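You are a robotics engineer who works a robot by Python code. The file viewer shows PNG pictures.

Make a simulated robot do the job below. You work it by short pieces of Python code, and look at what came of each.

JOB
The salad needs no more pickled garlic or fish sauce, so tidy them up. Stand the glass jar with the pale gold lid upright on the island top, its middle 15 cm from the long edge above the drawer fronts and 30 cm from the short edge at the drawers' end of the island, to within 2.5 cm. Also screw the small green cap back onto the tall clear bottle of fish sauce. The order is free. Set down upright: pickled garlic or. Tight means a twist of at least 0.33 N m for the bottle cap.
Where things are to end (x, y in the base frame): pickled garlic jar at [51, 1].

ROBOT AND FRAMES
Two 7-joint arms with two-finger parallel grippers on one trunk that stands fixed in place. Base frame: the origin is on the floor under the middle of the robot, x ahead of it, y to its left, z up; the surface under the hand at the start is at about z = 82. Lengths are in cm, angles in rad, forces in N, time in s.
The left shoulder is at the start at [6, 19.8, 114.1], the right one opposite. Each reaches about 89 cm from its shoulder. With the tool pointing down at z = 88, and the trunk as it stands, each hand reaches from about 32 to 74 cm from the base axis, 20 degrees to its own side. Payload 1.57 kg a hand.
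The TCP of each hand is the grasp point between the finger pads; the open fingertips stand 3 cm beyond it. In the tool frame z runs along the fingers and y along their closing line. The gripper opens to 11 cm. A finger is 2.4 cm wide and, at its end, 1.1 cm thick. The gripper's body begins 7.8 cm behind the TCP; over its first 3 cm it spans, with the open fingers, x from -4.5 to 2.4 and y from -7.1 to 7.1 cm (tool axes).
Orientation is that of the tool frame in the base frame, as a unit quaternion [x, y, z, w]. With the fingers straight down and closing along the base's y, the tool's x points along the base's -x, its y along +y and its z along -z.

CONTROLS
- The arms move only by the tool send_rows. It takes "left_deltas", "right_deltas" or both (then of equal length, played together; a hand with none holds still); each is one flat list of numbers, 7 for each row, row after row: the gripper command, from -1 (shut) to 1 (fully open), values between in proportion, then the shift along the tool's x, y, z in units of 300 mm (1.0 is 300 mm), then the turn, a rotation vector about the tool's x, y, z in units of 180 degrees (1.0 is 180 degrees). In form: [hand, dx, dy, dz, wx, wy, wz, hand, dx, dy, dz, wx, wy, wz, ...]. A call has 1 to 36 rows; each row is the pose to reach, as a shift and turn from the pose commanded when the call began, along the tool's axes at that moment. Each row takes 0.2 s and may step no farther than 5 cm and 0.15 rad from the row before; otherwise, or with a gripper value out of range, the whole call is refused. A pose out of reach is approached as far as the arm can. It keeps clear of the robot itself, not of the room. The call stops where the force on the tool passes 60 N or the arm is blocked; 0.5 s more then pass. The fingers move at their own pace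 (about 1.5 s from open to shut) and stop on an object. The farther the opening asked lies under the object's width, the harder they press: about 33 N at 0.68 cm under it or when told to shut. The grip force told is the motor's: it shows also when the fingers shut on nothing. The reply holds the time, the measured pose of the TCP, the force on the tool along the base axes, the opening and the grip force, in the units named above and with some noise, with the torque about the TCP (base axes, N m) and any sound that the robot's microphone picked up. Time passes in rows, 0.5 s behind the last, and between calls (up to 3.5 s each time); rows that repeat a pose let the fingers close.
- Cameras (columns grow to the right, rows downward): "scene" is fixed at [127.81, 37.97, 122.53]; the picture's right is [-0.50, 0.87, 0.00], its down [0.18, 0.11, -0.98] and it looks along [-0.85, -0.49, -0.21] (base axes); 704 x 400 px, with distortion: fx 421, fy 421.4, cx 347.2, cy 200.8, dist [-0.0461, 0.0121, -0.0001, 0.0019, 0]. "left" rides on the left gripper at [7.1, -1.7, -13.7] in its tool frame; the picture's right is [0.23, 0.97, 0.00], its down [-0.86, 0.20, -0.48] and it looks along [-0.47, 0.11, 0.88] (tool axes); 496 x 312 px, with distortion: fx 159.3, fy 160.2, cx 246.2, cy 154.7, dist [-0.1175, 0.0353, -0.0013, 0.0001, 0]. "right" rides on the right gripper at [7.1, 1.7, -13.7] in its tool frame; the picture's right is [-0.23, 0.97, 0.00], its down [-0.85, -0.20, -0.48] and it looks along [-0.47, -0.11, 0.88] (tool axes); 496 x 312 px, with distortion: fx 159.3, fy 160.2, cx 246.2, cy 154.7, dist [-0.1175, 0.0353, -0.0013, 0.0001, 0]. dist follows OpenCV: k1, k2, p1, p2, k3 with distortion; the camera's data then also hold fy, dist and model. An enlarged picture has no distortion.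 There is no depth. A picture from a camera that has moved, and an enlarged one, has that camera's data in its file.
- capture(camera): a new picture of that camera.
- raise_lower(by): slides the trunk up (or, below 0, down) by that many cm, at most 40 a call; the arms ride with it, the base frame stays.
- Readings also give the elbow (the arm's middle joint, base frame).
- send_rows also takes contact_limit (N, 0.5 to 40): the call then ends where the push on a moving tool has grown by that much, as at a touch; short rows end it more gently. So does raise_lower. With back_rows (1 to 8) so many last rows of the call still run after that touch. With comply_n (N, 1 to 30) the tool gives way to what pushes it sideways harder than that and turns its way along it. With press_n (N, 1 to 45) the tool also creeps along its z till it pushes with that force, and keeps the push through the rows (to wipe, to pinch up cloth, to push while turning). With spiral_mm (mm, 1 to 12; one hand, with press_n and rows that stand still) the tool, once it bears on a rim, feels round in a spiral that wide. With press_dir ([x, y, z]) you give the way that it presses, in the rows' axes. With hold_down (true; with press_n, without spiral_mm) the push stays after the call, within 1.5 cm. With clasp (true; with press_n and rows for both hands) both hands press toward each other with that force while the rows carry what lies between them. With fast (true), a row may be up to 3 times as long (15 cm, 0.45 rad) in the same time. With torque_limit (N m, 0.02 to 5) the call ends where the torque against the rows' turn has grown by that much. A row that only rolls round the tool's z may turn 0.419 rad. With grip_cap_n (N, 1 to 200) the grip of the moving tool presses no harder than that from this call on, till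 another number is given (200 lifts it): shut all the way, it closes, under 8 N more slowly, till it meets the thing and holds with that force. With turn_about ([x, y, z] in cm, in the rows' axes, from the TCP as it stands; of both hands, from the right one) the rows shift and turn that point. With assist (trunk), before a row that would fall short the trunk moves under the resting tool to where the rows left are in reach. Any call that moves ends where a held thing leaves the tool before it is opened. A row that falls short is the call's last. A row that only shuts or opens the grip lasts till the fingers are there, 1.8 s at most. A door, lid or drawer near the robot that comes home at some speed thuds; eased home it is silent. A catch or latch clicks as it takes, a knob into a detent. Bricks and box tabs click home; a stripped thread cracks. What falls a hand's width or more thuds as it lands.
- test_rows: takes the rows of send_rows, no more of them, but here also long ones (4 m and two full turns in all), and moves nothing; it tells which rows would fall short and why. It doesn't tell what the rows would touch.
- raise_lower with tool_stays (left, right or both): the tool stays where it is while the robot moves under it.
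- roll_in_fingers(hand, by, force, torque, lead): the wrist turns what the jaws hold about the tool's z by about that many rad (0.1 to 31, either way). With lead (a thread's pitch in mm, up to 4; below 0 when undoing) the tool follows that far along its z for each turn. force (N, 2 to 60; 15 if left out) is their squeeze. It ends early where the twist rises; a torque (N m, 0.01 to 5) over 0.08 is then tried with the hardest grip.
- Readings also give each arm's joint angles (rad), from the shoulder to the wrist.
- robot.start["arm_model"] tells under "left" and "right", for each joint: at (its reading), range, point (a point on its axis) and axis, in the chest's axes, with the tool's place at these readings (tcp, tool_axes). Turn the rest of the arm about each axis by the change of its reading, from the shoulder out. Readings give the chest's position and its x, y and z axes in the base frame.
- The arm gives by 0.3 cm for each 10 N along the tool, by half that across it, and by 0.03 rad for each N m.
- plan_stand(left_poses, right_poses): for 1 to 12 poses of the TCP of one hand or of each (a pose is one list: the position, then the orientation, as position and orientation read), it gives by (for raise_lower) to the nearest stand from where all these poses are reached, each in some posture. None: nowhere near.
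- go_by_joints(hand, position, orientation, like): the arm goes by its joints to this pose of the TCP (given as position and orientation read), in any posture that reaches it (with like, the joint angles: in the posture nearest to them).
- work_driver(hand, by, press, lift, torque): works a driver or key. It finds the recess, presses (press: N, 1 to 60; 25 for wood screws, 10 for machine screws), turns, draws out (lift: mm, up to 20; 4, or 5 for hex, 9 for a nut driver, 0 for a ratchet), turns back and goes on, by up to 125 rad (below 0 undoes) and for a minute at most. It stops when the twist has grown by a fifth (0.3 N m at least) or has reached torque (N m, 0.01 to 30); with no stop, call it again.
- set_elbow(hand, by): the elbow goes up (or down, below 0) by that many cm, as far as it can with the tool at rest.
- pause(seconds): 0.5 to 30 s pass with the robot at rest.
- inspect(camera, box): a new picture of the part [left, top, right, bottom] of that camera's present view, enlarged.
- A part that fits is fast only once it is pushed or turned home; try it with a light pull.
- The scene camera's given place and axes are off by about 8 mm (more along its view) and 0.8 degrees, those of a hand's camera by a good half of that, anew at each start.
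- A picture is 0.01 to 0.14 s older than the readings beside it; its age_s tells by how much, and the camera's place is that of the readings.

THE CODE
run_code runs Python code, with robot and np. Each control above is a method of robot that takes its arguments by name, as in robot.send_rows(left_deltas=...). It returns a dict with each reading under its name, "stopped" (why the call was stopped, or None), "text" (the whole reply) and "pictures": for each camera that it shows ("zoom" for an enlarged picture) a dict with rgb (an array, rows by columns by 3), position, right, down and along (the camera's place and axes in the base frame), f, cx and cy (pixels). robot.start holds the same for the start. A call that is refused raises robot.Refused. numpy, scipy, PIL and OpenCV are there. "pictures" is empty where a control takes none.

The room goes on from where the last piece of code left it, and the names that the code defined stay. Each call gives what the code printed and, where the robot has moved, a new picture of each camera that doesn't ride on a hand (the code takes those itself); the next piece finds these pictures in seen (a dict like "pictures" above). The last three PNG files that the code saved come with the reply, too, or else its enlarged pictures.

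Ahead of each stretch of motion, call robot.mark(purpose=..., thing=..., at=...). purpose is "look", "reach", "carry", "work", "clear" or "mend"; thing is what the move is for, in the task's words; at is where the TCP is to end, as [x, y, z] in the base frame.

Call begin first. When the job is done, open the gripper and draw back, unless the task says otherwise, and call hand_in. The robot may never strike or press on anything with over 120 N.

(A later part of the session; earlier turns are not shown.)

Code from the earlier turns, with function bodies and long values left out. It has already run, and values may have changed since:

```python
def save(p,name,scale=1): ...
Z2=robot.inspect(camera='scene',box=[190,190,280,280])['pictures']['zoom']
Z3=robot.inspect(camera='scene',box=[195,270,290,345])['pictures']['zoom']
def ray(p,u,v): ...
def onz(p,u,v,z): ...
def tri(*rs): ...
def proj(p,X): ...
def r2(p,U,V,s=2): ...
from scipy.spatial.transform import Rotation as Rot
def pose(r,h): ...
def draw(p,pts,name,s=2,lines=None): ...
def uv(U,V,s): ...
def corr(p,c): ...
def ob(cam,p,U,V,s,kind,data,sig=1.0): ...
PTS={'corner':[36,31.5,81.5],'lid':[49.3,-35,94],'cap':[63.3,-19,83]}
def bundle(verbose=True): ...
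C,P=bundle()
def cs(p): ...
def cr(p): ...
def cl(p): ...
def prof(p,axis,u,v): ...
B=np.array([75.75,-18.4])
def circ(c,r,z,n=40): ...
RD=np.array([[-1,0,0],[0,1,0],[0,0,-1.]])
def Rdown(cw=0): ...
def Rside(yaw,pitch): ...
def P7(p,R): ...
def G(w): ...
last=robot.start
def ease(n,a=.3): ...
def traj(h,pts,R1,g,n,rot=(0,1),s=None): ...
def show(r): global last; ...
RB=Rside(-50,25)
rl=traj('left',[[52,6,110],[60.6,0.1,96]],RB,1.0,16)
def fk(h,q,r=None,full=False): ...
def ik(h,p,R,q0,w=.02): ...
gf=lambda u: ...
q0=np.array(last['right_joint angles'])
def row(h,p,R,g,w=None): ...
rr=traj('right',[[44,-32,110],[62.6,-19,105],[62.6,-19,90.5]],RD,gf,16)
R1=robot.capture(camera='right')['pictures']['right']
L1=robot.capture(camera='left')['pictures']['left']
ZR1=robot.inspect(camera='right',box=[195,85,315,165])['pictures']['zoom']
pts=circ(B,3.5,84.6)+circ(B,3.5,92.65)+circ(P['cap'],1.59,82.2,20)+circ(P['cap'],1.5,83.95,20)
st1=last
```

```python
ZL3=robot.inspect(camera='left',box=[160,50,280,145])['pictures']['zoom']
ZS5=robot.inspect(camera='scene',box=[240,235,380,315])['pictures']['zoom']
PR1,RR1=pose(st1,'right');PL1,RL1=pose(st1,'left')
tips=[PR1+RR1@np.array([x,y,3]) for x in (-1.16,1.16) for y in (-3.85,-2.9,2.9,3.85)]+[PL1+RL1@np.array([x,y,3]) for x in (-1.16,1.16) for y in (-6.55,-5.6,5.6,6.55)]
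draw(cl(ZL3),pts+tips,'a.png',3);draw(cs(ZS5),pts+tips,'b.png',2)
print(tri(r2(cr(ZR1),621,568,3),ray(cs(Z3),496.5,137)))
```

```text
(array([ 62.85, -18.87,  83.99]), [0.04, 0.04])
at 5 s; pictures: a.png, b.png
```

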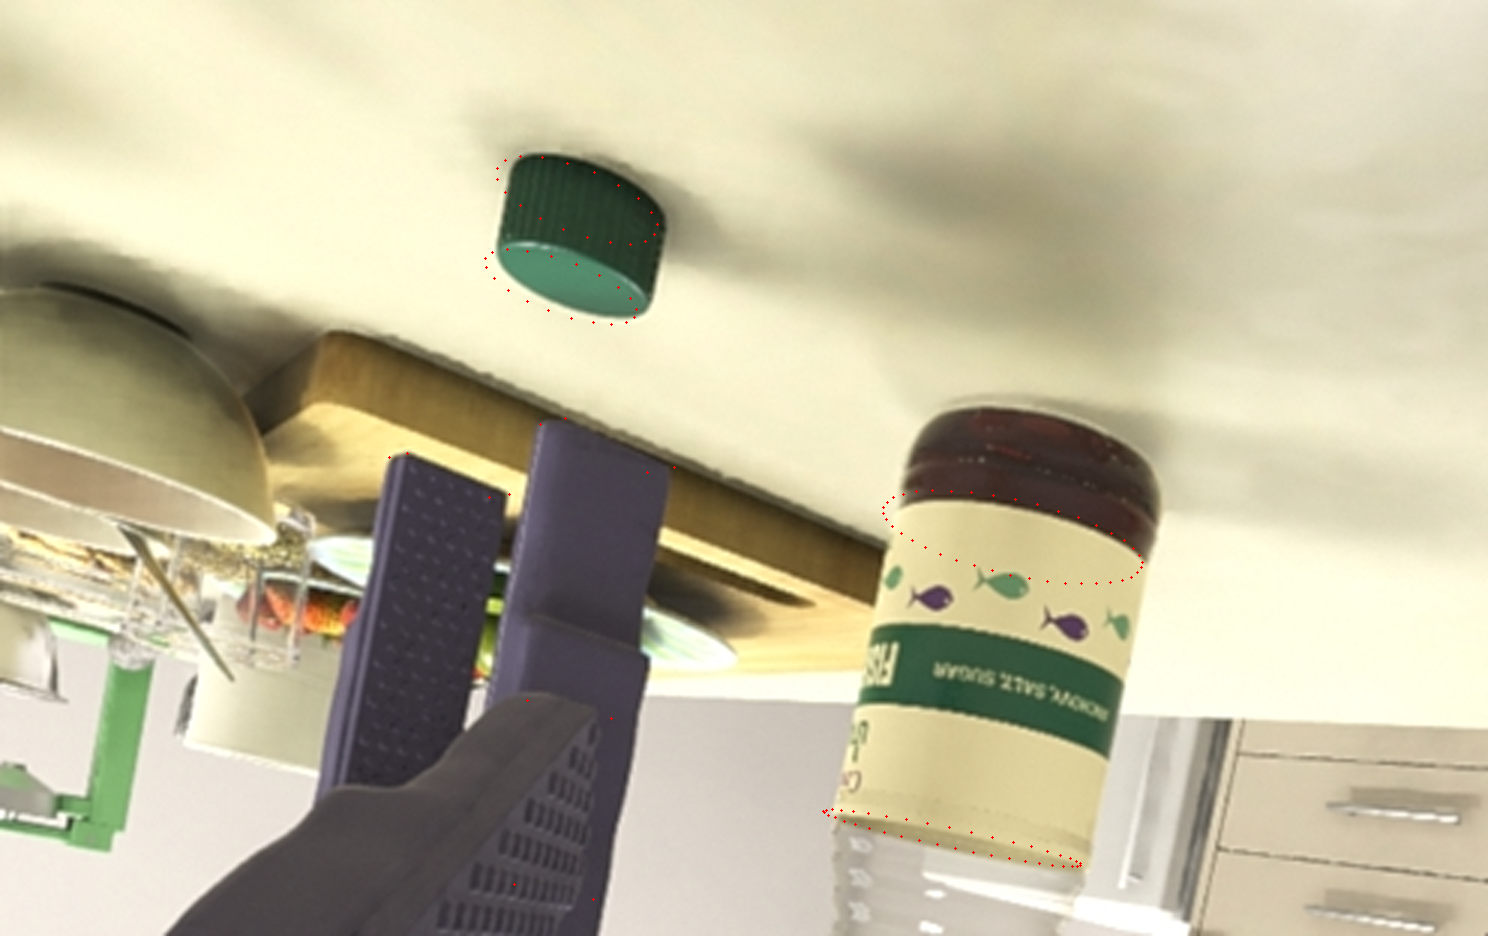

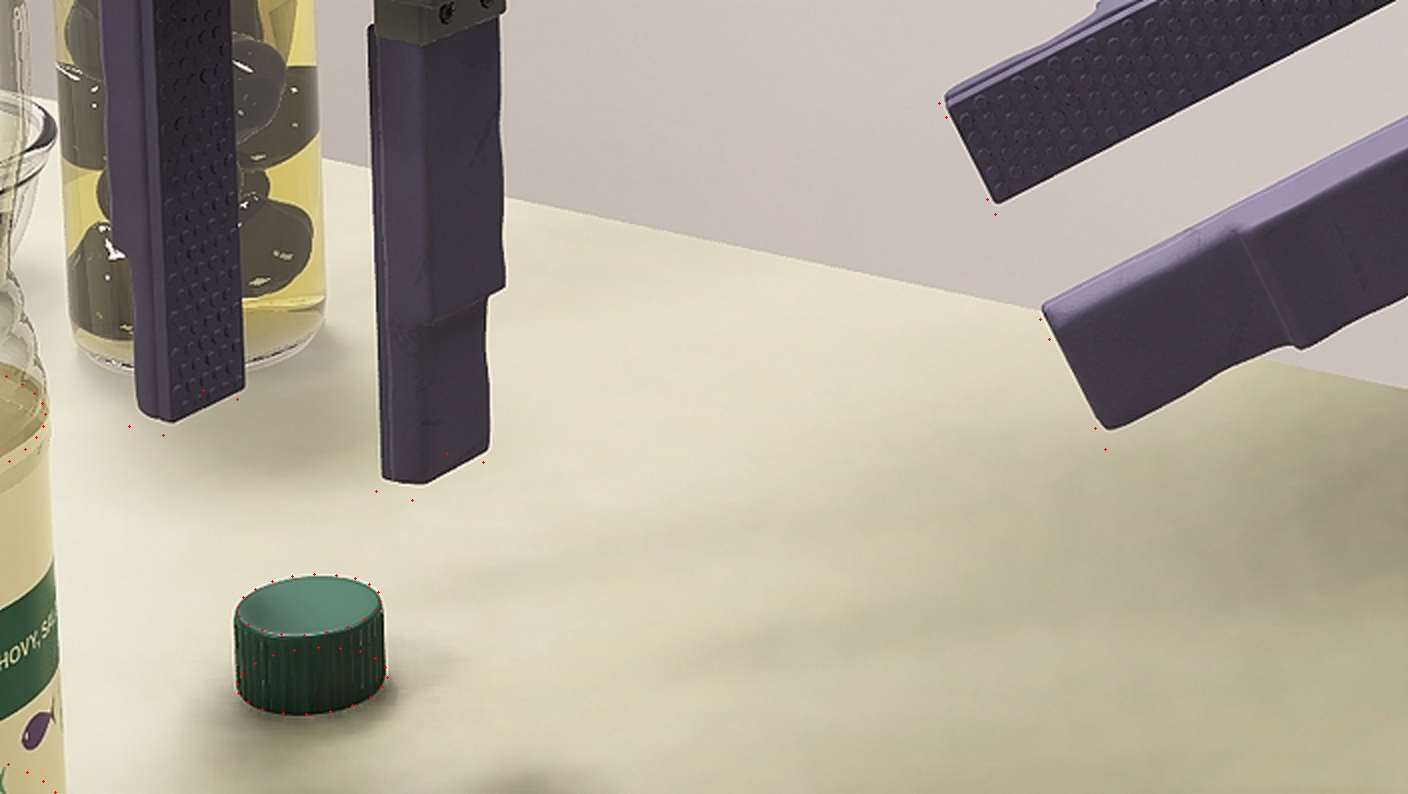

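```python
ob('right',ZR1,621,568,3,'pt','cap',1.5);ob('left',ZL3,574,279,3,'pt','cap',1.5)
for U,V,x,y in [(171,422,-1.16,-2.9),(245,389,1.16,-2.9),(382,479,-1.16,2.9)]: ob('scene',ZS5,U,V,2,'fix',PR1+RR1@np.array([x,y,3]),2)
for U,V,x,y in [(949,107,-1,-1),(998,205,1,-1),(1042,308,-1,1)]: ob('scene',ZS5,U,V,2,'tipc',(PL1,RL1,x,y),2)
ob('left',ZL3,507,492,3,'fix',PR1+RR1@np.array([-1.16,-2.9,3]),1.5)
for U,V,x,y in [(296,638,1.16,-2.9),(874,513,1.16,2.9)]: ob('right',ZR1,U,V,3,'fix',PR1+RR1@np.array([x,y,3]),2)
PTS['lab']=[76,-18.3,92.6]
ob('left',ZL3,963,845,3,'pt','lab',1.5);ob('scene',Z3,254,42,1,'pt','lab',2)
C,P=bundle()
print('cap base',onz(cs(Z3),498,178,P['corner'][2]),[prof(cs(Z3),P['cap'],*q) for q in [(457,141),(537,139),(458,178),(537.5,176)]])
print('neck',[prof(cs(Z2),P['lab'],*q) for q in [(247.5,41),(311.5,37),(239,87),(325,83)]])
```

```text
scene [-0.53  0.02  2.4 ] [ 0.24 -0.06 -0.2 ]
left [-0.48 -0.05  0.13] [-0.05 -0.03  0.37]
right [ 0.35 -0.35  0.  ] [-0.14  0.38 -0.11]
[-0.63 53.54 40.33 -0.  ] [5.6  6.08 1.17 3.01] {'corner': array([36.1 , 31.33, 82.05]), 'lid': array([ 48.99, -34.65,  94.87]), 'cap': array([ 62.92, -18.98,  83.72]), 'lab': array([ 76.09, -18.22,  92.72])}
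res [ 0.34 -0.62 -0.01  0.06 -0.11  0.59 -0.26 -0.19  0.45  0.29 -0.38  0.27
  0.12 -0.37  0.47 -0.08 -0.76 -0.    0.58  0.05 -0.74  0.43  0.35  0.31
 -0.07 -0.07  0.13  0.02 -0.23  0.09  0.45 -0.43  0.    0.39 -0.1   0.01
 -0.49  0.01 -0.05  0.39  0.62  0.27  0.45  0.24  0.76  0.45  1.1  -0.4
  1.32 -0.21  1.15 -0.08  1.57  0.05 -0.2   0.05  0.32 -0.47 -0.27 -0.04
 -0.41  0.22  0.59 -0.67  0.88 -0.38 -0.57 -0.48 -0.58 -0.03 -0.67  0.43
 -0.25  0.16 -0.34  0.48 -0.55 -0.08 -0.18  0.16 -0.2   0.33 -0.28  0.02
 -0.04 -0.32  0.11  0.11 -0.96 -0.44 -2.03 -0.06  0.29 -0.44 -0.04 -0.3 ]
cap base [ 63.1  -18.89  82.05] [(-1.61, 83.73), (1.57, 83.54), (-1.64, 82.11), (1.54, 81.91)]
neck [(-1.19, 107.17), (1.21, 107.18), (-1.62, 105.36), (1.62, 105.3)]
at 5 s; pictures: none, as the robot has not moved
```

```python
pc=np.array([62.92,-18.95,85.42])
rr=traj('right',[[62.92,-18.95,88],pc],RD,lambda u:G(5.5-1.0*u),4)
rr+=[-1.0]+rr[-6:]
show(robot.send_rows(right_deltas=rr,grip_cap_n=20))
st2=last
ZR4=robot.inspect(camera='right',box=[195,105,305,180])['pictures']['zoom']
ZS6=robot.inspect(camera='scene',box=[240,270,310,315])['pictures']['zoom']
PR2,RR2=pose(last,'right')
pts=circ(PR2,1.59,82.0,20)+circ(PR2,1.5,83.75,20)
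draw(cr(ZR4),pts,'a.png',3);draw(cs(ZS6),pts,'b.png',2)
```

```text
clock: 7.2
left_position: [60.55, 0.31, 96.02]
left_orientation: [0.356, 0.766, -0.226, 0.485]
left_force: [0.0, 0.6, -0.6]
left_moment: [-0.01, -0.02, 0.02]
left_grip_width: 11.0
left_finger_force: 0.0
left_joint angles: [0.799, 1.051, 0.944, 2.002, 0.103, -0.152, -1.511]
left_elbow: [27.24, 41.34, 120.67]
right_position: [62.92, -18.95, 85.4]
right_orientation: [-0.002, 1.0, 0.002, -0.001]
right_force: [-0.7, 0.1, 0.0]
right_moment: [-0.02, -0.05, 0.02]
right_grip_width: 3.04
right_finger_force: 19.8
right_joint angles: [0.288, 1.066, 0.475, 1.216, -0.885, 1.096, 0.449]
right_elbow: [33.69, -30.21, 123.21]
right joints allow a turn about the tool's z of: [3.316, -3.491]
trunk travel left (down, up): [-58.9, 0.1]
chest position: [0.22, 0.08, 114.08]
chest axes: [[1.0, 0.0, -0.0024], [0.0, 1.0, -0.0001], [0.0024, 0.0001, 1.0]]
at 7 s; pictures: scene, a.png, b.png
```

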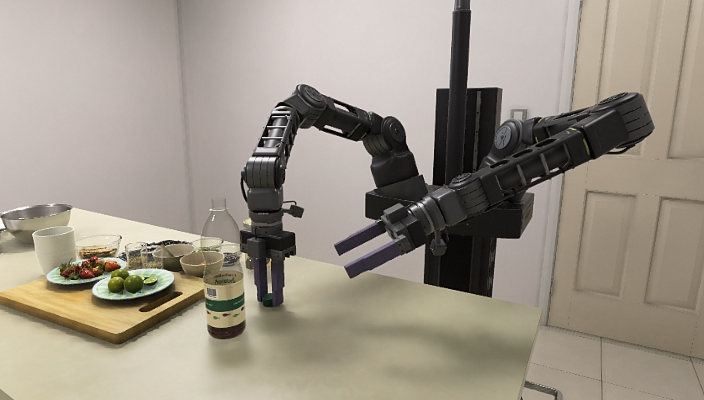

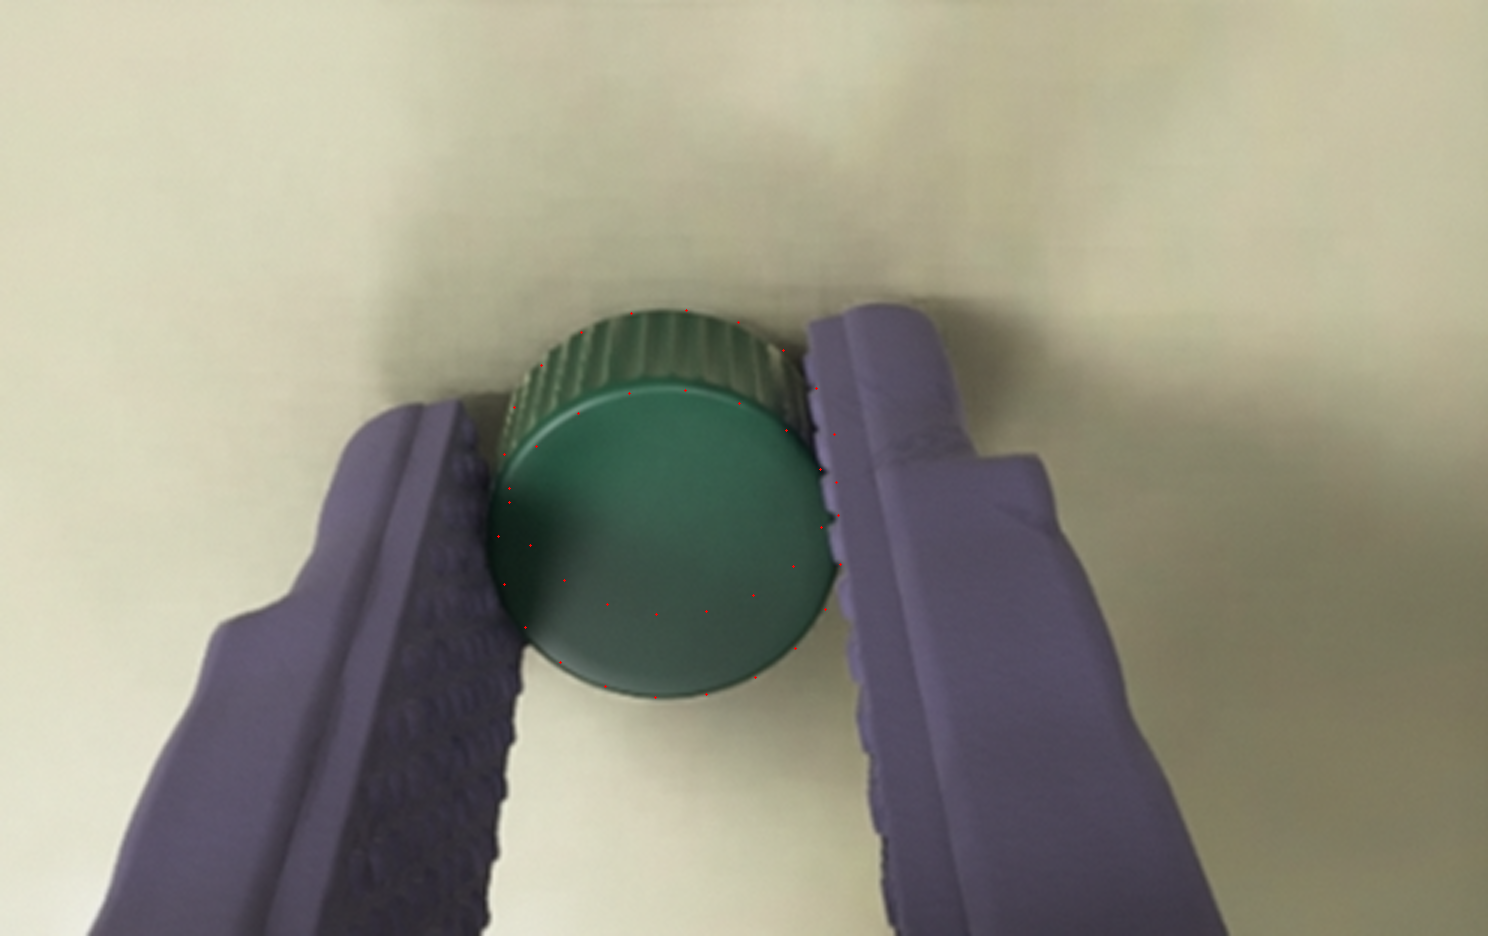

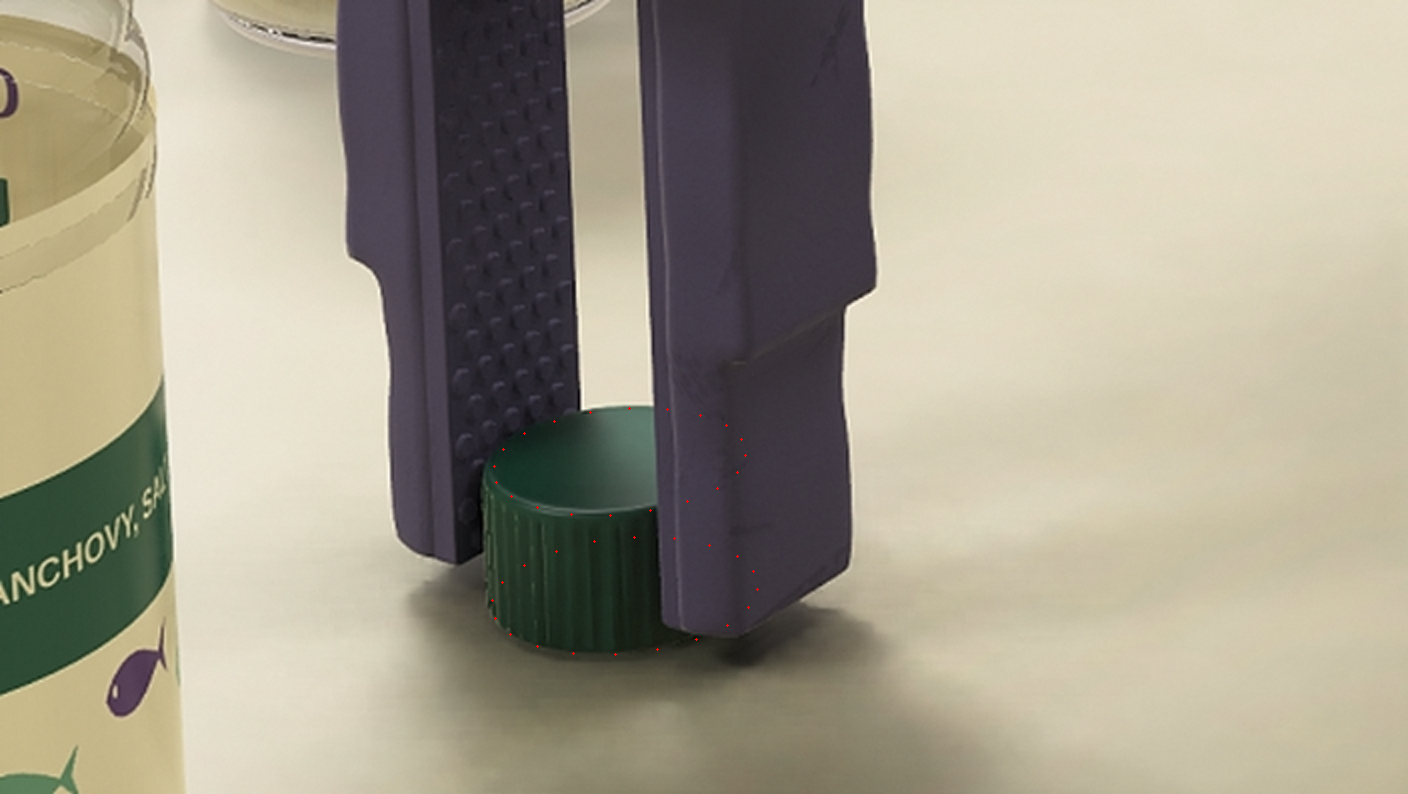

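```python
capref=(ZR4,st2)
Bxy=np.array([76.1,-18.2]);hdir=np.array([np.cos(np.radians(-50)),np.sin(np.radians(-50))])
pB=np.r_[Bxy-0.5*hdir,90.4]
W=np.array([54.,-17.])
def mk(n,d,nr):
    rr=traj('right',[[62.9,-19,97],[56,-18.5,108],[W[0],W[1],113]],Rdown(-2.9),-1.0,n,rot=(.08,1),s=np.r_[ease(nr,.2),np.ones(n-nr)]);a=traj.path
    rl=traj('left',[[68,-8.55,92],pB],RB,1.0,n,s=np.r_[np.zeros(d),ease(n-d)]);b=traj.path
    return rl,rr,a,b
for n,d,nr in ((17,6,16),(27,10,27)):
    rl,rr,a,b=mk(n,d,nr)
    print(np.abs(np.diff(np.array(rr).reshape(-1,7)[:,6])).max()*np.pi)
    try: print(robot.test_rows(left_deltas=rl,right_deltas=rr)['text'])
    except robot.Refused as e: print('ref',e)
    if n==17: print(np.c_[a,b])
```

```text
0.2368289036767001
every row is in reach
[[ 62.91 -18.95  85.92  60.55   0.31  96.02]
 [ 62.87 -18.95  87.13  60.55   0.31  96.02]
 [ 62.7  -18.95  89.03  60.55   0.31  96.02]
 [ 62.37 -18.93  91.22  60.55   0.31  96.02]
 [ 61.93 -18.89  93.38  60.55   0.31  96.02]
 [ 61.37 -18.83  95.52  60.55   0.31  96.02]
 [ 60.71 -18.76  97.63  60.97  -0.19  95.8 ]
 [ 59.97 -18.67  99.71  61.94  -1.34  95.29]
 [ 59.17 -18.55 101.77  63.46  -3.16  94.55]
 [ 58.3  -18.4  103.79  65.3   -5.34  93.72]
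 [ 57.38 -18.22 105.8   67.15  -7.54  92.96]
 [ 56.44 -18.   107.79  69.01  -9.75  92.27]
 [ 55.48 -17.71 109.76  70.87 -11.98  91.66]
 [ 54.68 -17.39 111.45  72.75 -14.21  91.12]
 [ 54.19 -17.13 112.53  74.33 -16.09  90.72]
 [ 54.   -17.   113.    75.34 -17.3   90.49]
 [ 54.   -17.   113.    75.78 -17.82  90.4 ]]
0.1403427973928131
every row is in reach
at 7 s; pictures: scene
```

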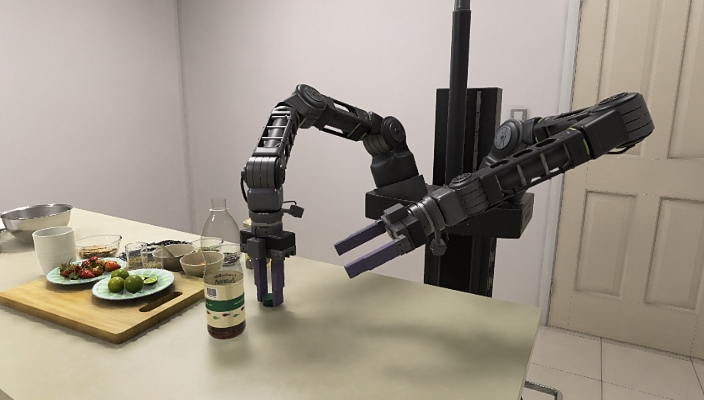

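```python
robot.mark(purpose='reach',thing='bottle of fish sauce',at=[float(v) for v in pB])
for n,d,nr in ((17,6,16),(27,10,27)):
    rl,rr,a,b=mk(n,d,nr)
    try:
        show(robot.send_rows(left_deltas=rl,right_deltas=rr));break
    except robot.Refused as e: print('ref',e)
st3=last
L3=robot.capture(camera='left')['pictures']['left']
ZS7=robot.inspect(camera='scene',box=[170,185,330,345])['pictures']['zoom']
pts=circ(Bxy,3.48,84.55)+circ(Bxy,3.48,92.65)
draw(cl(L3),pts,'a.png',3);draw(cs(ZS7),pts,'b.png',2)
```

```text
ref row 4 steps farther than a row can; nothing moved
clock: 13.7
left_position: [75.7, -17.93, 90.55]
left_orientation: [0.356, 0.765, -0.225, 0.488]
left_force: [-0.4, -0.5, 0.1]
left_moment: [0.02, -0.01, 0.01]
left_grip_width: 11.0
left_finger_force: 0.1
left_joint angles: [0.045, 1.51, 0.656, 0.948, 0.215, 0.075, -1.436]
left_elbow: [37.14, 18.96, 113.47]
right_position: [53.96, -16.74, 112.95]
right_orientation: [0.993, -0.12, 0.001, 0.001]
right_force: [-0.5, -0.3, -0.2]
right_moment: [0.04, 0.0, 0.02]
right_grip_width: 2.99
right_finger_force: 18.5
right_joint angles: [-0.033, 0.421, 0.262, 1.445, -0.452, 1.407, -2.522]
right_elbow: [21.86, -27.48, 139.97]
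left joints allow a turn about the tool's z of: [2.618, -5.236]
right joints allow a turn about the tool's z of: [6.109, -0.349]
trunk travel left (down, up): [-58.9, 0.1]
chest position: [0.31, -0.06, 114.1]
chest axes: [[1.0, 0.0, -0.0024], [0.0, 1.0, 0.0005], [0.0024, -0.0005, 1.0]]
at 14 s; pictures: scene, a.png, b.png
```

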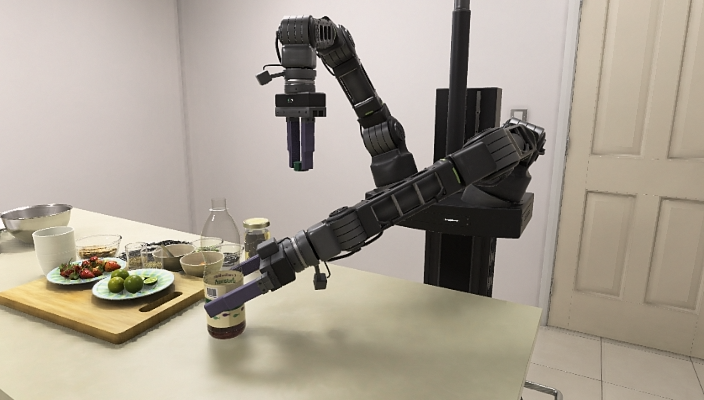

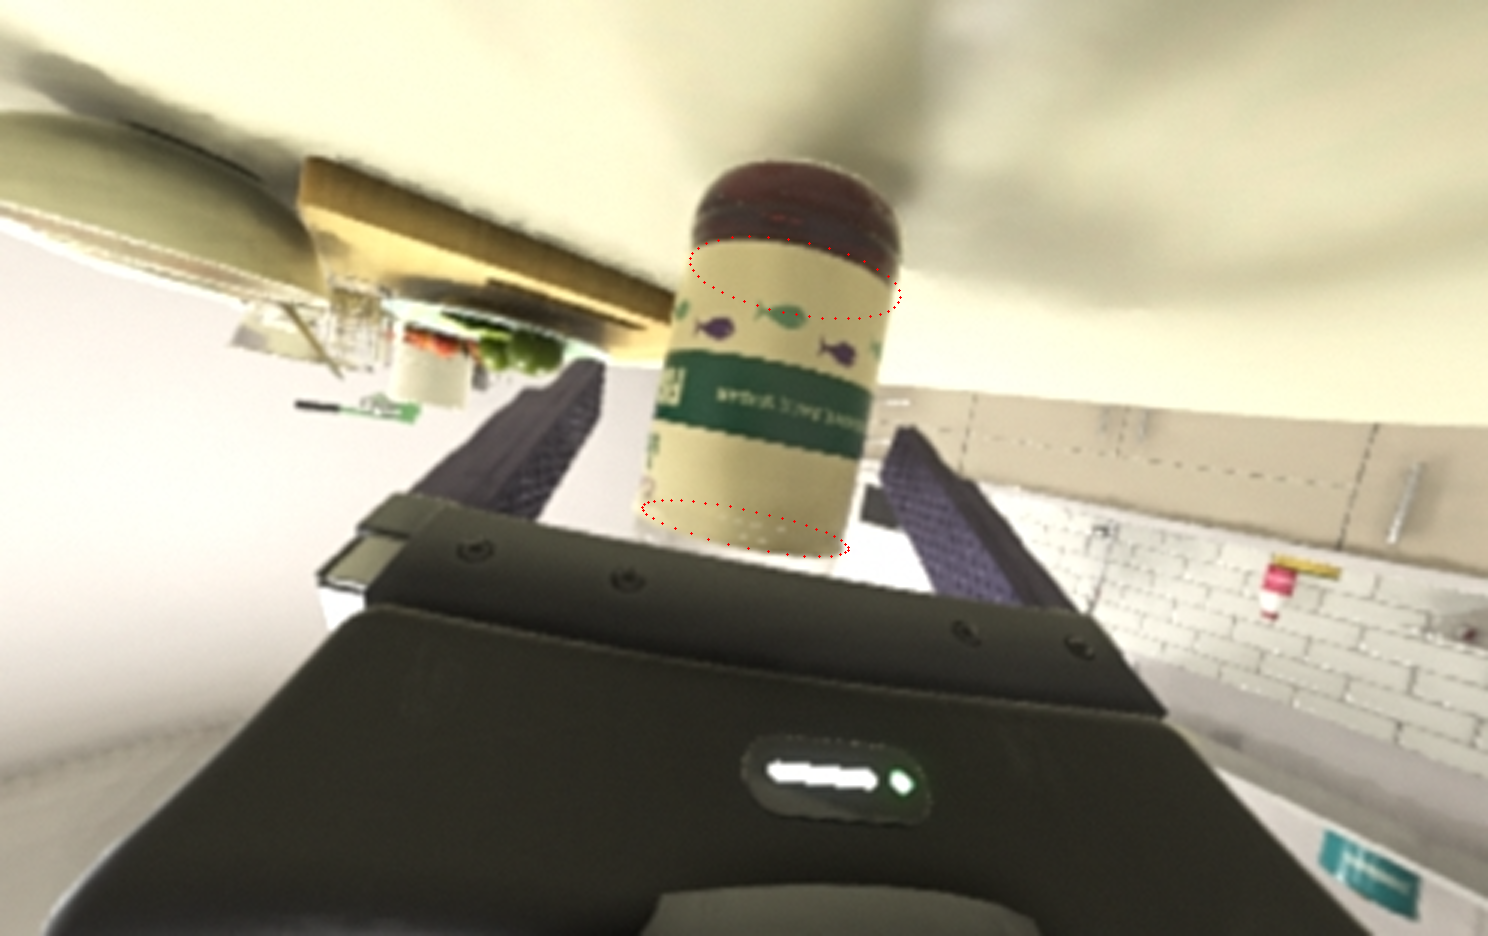

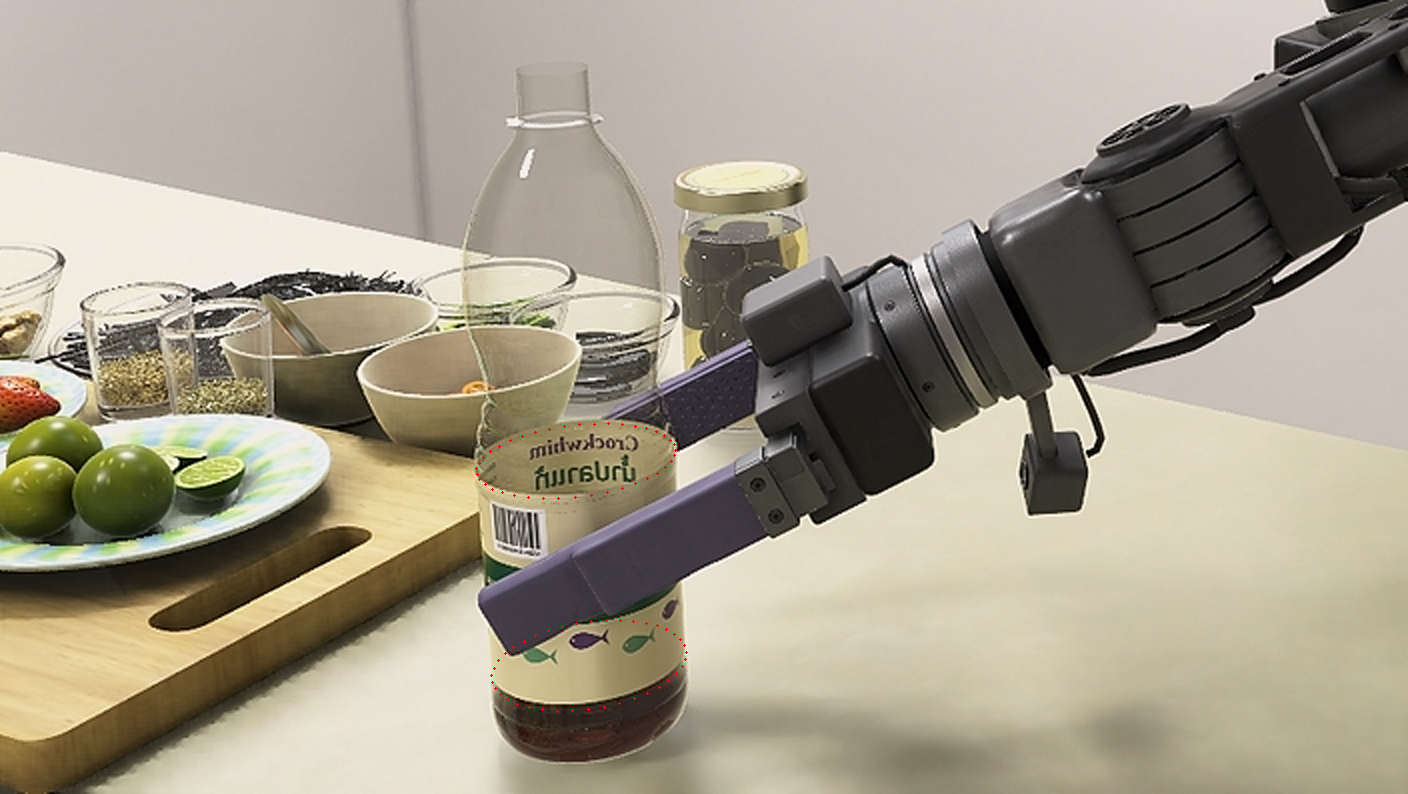

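```python
show(robot.send_rows(left_deltas=[-1.0,0,0.1/30,0,0,0,0],grip_cap_n=16))
st4=last
pG,RG=pose(last,'left')
assert 6.3<last['left_grip_width']<7.3
pW=np.r_[np.array([53.96,-16.74])-0.46*hdir,pG[2]]
robot.mark(purpose='carry',thing='bottle of fish sauce',at=[float(v) for v in pW])
rl=traj('left',[pG+[0,0,2.0],(pG+pW)/2+[0,0,2.0],pW+[1,0,1.0],pW+[0,0,.45]],None,-1.0,14)
print(traj.path)
show(robot.send_rows(left_deltas=rl))
st5=last
ZS8=robot.inspect(camera='scene',box=[240,150,380,310])['pictures']['zoom']
save(ZS8,'a.png',2)
```

```text
clock: 14.7
left_position: [75.85, -17.86, 90.56]
left_orientation: [0.357, 0.763, -0.228, 0.488]
left_force: [0.2, 0.5, 0.0]
left_moment: [0.04, 0.0, 0.0]
left_grip_width: 9.58
left_finger_force: 0.1
left_joint angles: [0.047, 1.517, 0.663, 0.939, 0.213, 0.08, -1.44]
left_elbow: [37.15, 18.68, 113.4]
right_position: [53.96, -16.74, 112.95]
right_orientation: [0.993, -0.12, 0.001, 0.002]
right_force: [0.3, 0.1, 0.7]
right_moment: [0.02, -0.01, -0.01]
right_grip_width: 2.99
right_finger_force: 18.7
right_joint angles: [-0.033, 0.421, 0.262, 1.443, -0.452, 1.407, -2.522]
right_elbow: [21.86, -27.48, 139.97]
left joints allow a turn about the tool's z of: [2.618, -5.236]
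trunk travel left (down, up): [-58.9, 0.1]
chest position: [0.31, -0.06, 114.1]
chest axes: [[1.0, 0.0, -0.0025], [0.0, 1.0, 0.0005], [0.0025, -0.0005, 1.0]]
Traceback (most recent call last):
  File "code20", line 5, in <module>
    assert 6.3<last['left_grip_width']<7.3
           ^^^^^^^^^^^^^^^^^^^^^^^^^^^^^^^
AssertionError
at 15 s; pictures: scene
```

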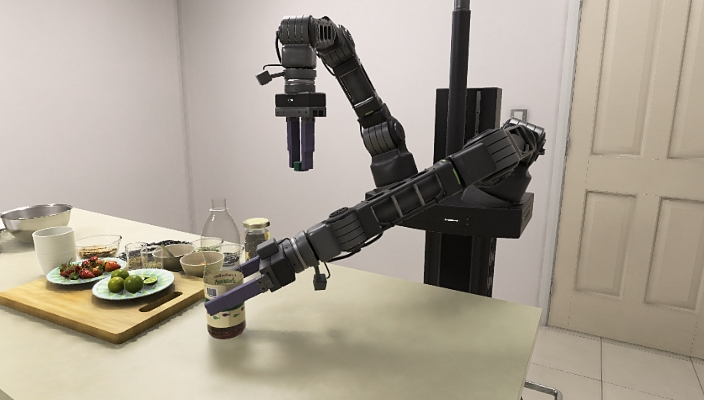

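```python
r=robot.capture(camera='left');print(r.keys());print(r['text'])
draw(cl(r['pictures']['left']),pts,'a.png',2)
```

```text
dict_keys(['stopped', 'text', 'taken', 'pictures'])
taken
at 16 s; pictures: a.png
```

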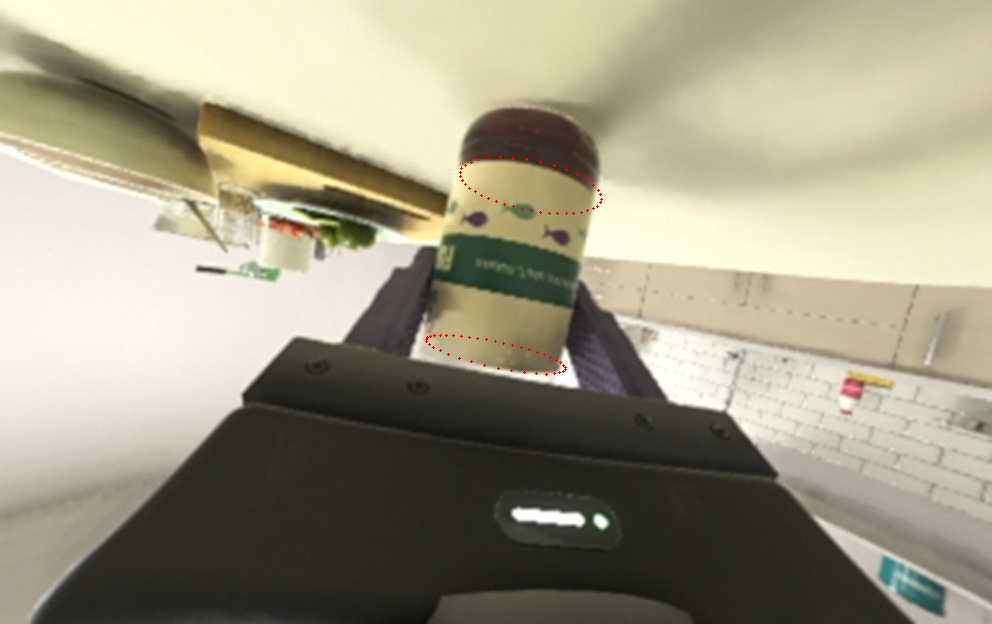

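```python
pW=np.r_[np.array([53.96,-16.74])-0.42*hdir,pG[2]]
robot.mark(purpose='carry',thing='bottle of fish sauce',at=[float(v) for v in pW])
rl=traj('left',[pG+[0,0,2.0],(pG+pW)/2+[0,0,2.0],pW+[1,0,1.0],pW+[0,0,.45]],None,-1.0,14)
show(robot.send_rows(left_deltas=rl))
st5=last
ZS8=robot.inspect(camera='scene',box=[240,150,380,310])['pictures']['zoom']
ZS9=robot.inspect(camera='scene',box=[265,150,335,200])['pictures']['zoom']
ZR5=robot.inspect(camera='right',box=[195,90,305,180])['pictures']['zoom']
save(ZS8,'a.png',2);save(ZS9,'b.png',2);save(ZR5,'c.png',3)
```

```text
clock: 19.2
left_position: [53.61, -16.33, 91.03]
left_orientation: [0.356, 0.765, -0.227, 0.486]
left_force: [0.0, 1.5, -2.1]
left_moment: [0.03, 0.03, -0.01]
left_grip_width: 6.94
left_finger_force: 16.4
left_joint angles: [0.408, 1.314, 0.824, 2.018, 0.07, -0.611, -1.436]
left_elbow: [34.75, 30.87, 115.46]
right_position: [53.96, -16.73, 112.95]
right_orientation: [0.993, -0.12, 0.001, 0.002]
right_force: [0.7, 0.0, 0.9]
right_moment: [0.04, 0.03, 0.0]
right_grip_width: 2.99
right_finger_force: 18.5
right_joint angles: [-0.035, 0.422, 0.262, 1.435, -0.452, 1.415, -2.524]
right_elbow: [21.81, -27.65, 139.41]
left joints allow a turn about the tool's z of: [4.014, -5.585]
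trunk travel left (down, up): [-58.9, 0.1]
chest position: [0.23, -0.04, 113.75]
chest axes: [[1.0, 0.0, -0.0022], [0.0, 1.0, 0.0004], [0.0022, -0.0004, 1.0]]
at 19 s; pictures: scene, a.png, b.png, c.png
```

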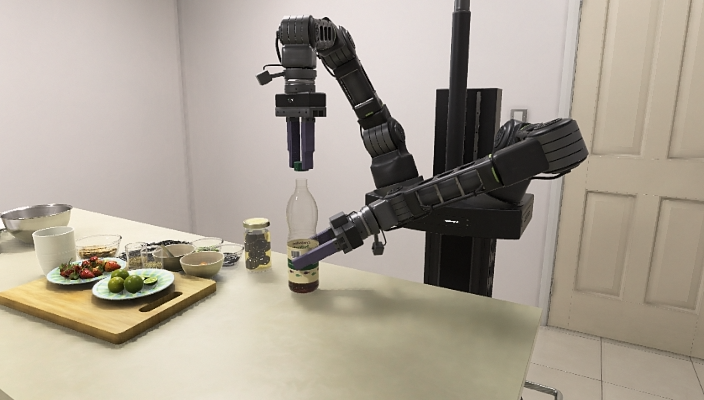

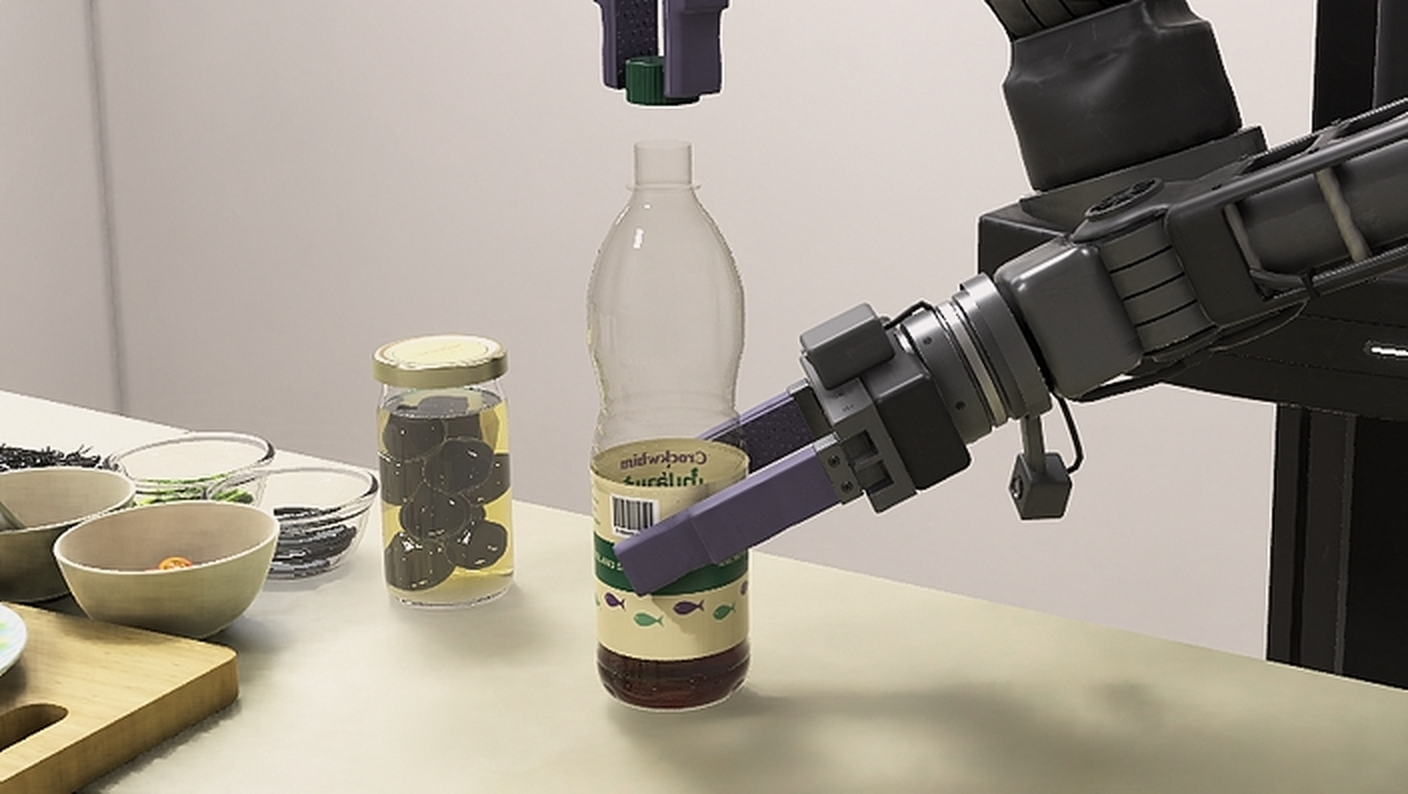

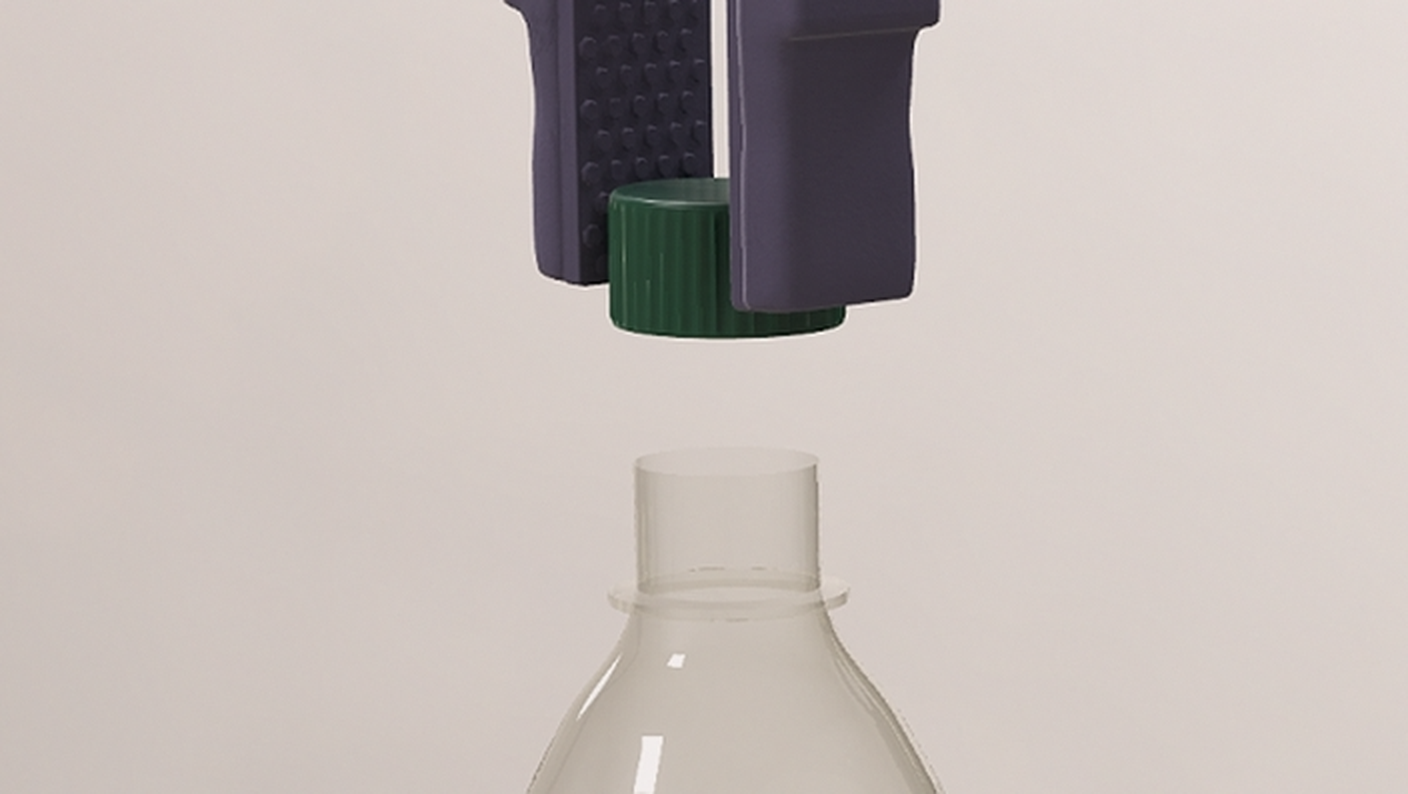

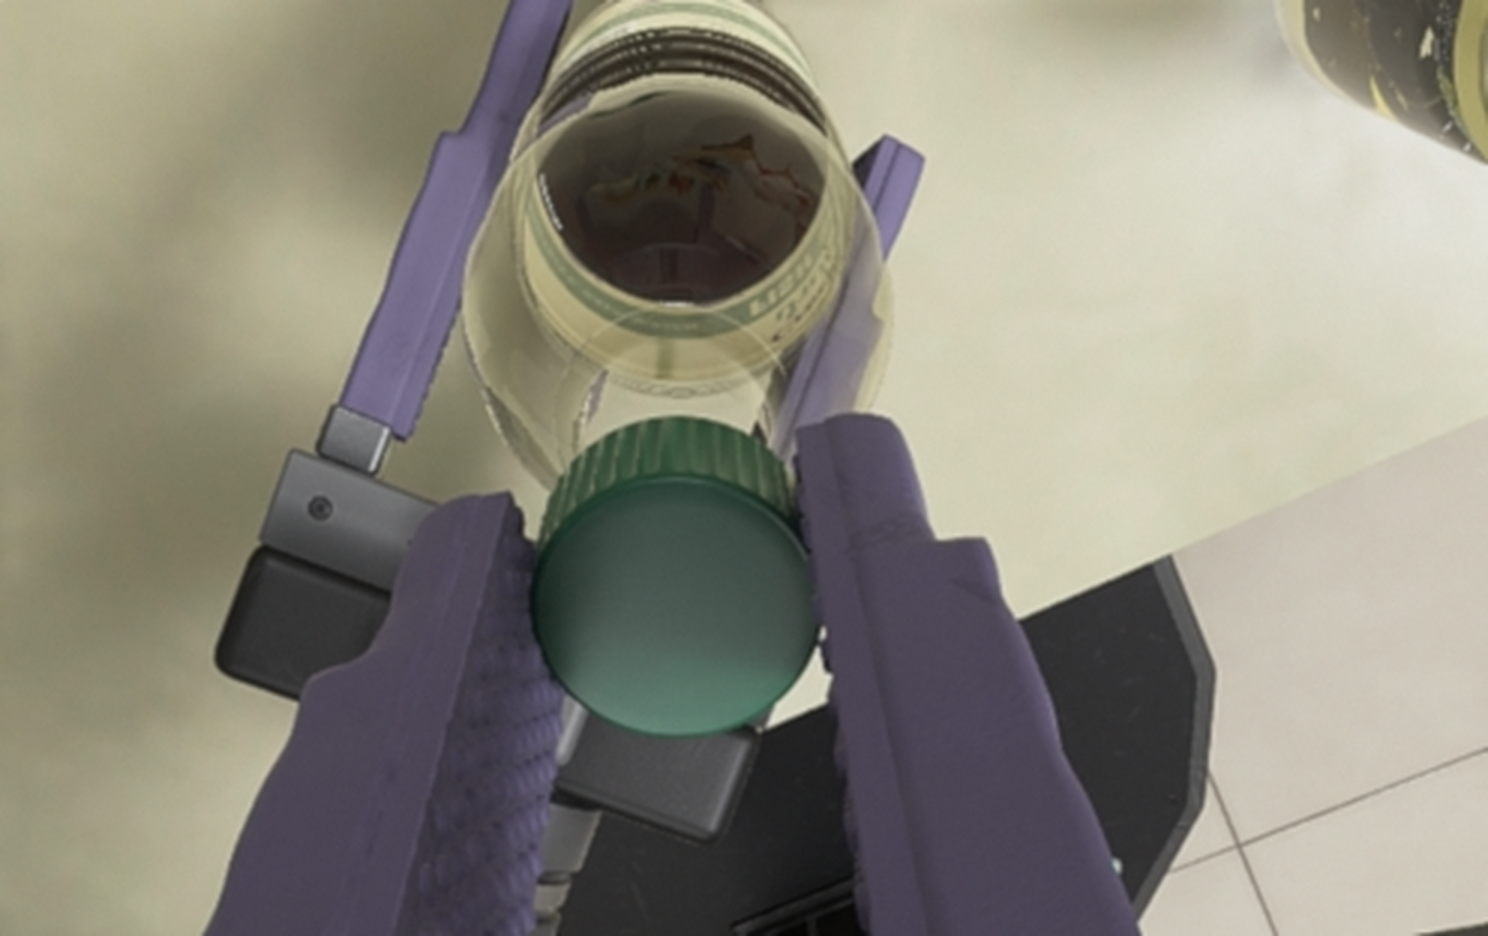

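```python
PR5,RR5=pose(st5,'right')
capT=tri(r2(cs(ZS9),726.5,192),r2(cr(ZR5),678,606,3));print('cap top',capT,PR5+RR5[:,2]*1.68)
print('cap',[prof(cs(ZS9),PR5,*uv(*q,2)) for q in [(610,325),(846,318)]])
print('neck',[prof(cs(ZS9),PR5,*uv(*q,2)) for q in [(635,463),(819,459),(608,596),(850,589)]])
pts=circ(PR5,1.62,105.85,24)+circ(PR5,3.46,99.6,40)
im=draw(cr(ZR5),pts,'a.png',3)
```

```text
cap top (array([ 53.7 , -17.04, 111.22]), [0.18, 0.18]) [ 53.96 -16.74 111.27]
cap [(-1.52, 109.57), (1.63, 109.63)]
neck [(-1.23, 107.69), (1.24, 107.71), (-1.63, 105.88), (1.63, 105.93)]
at 19 s; pictures: a.png
```

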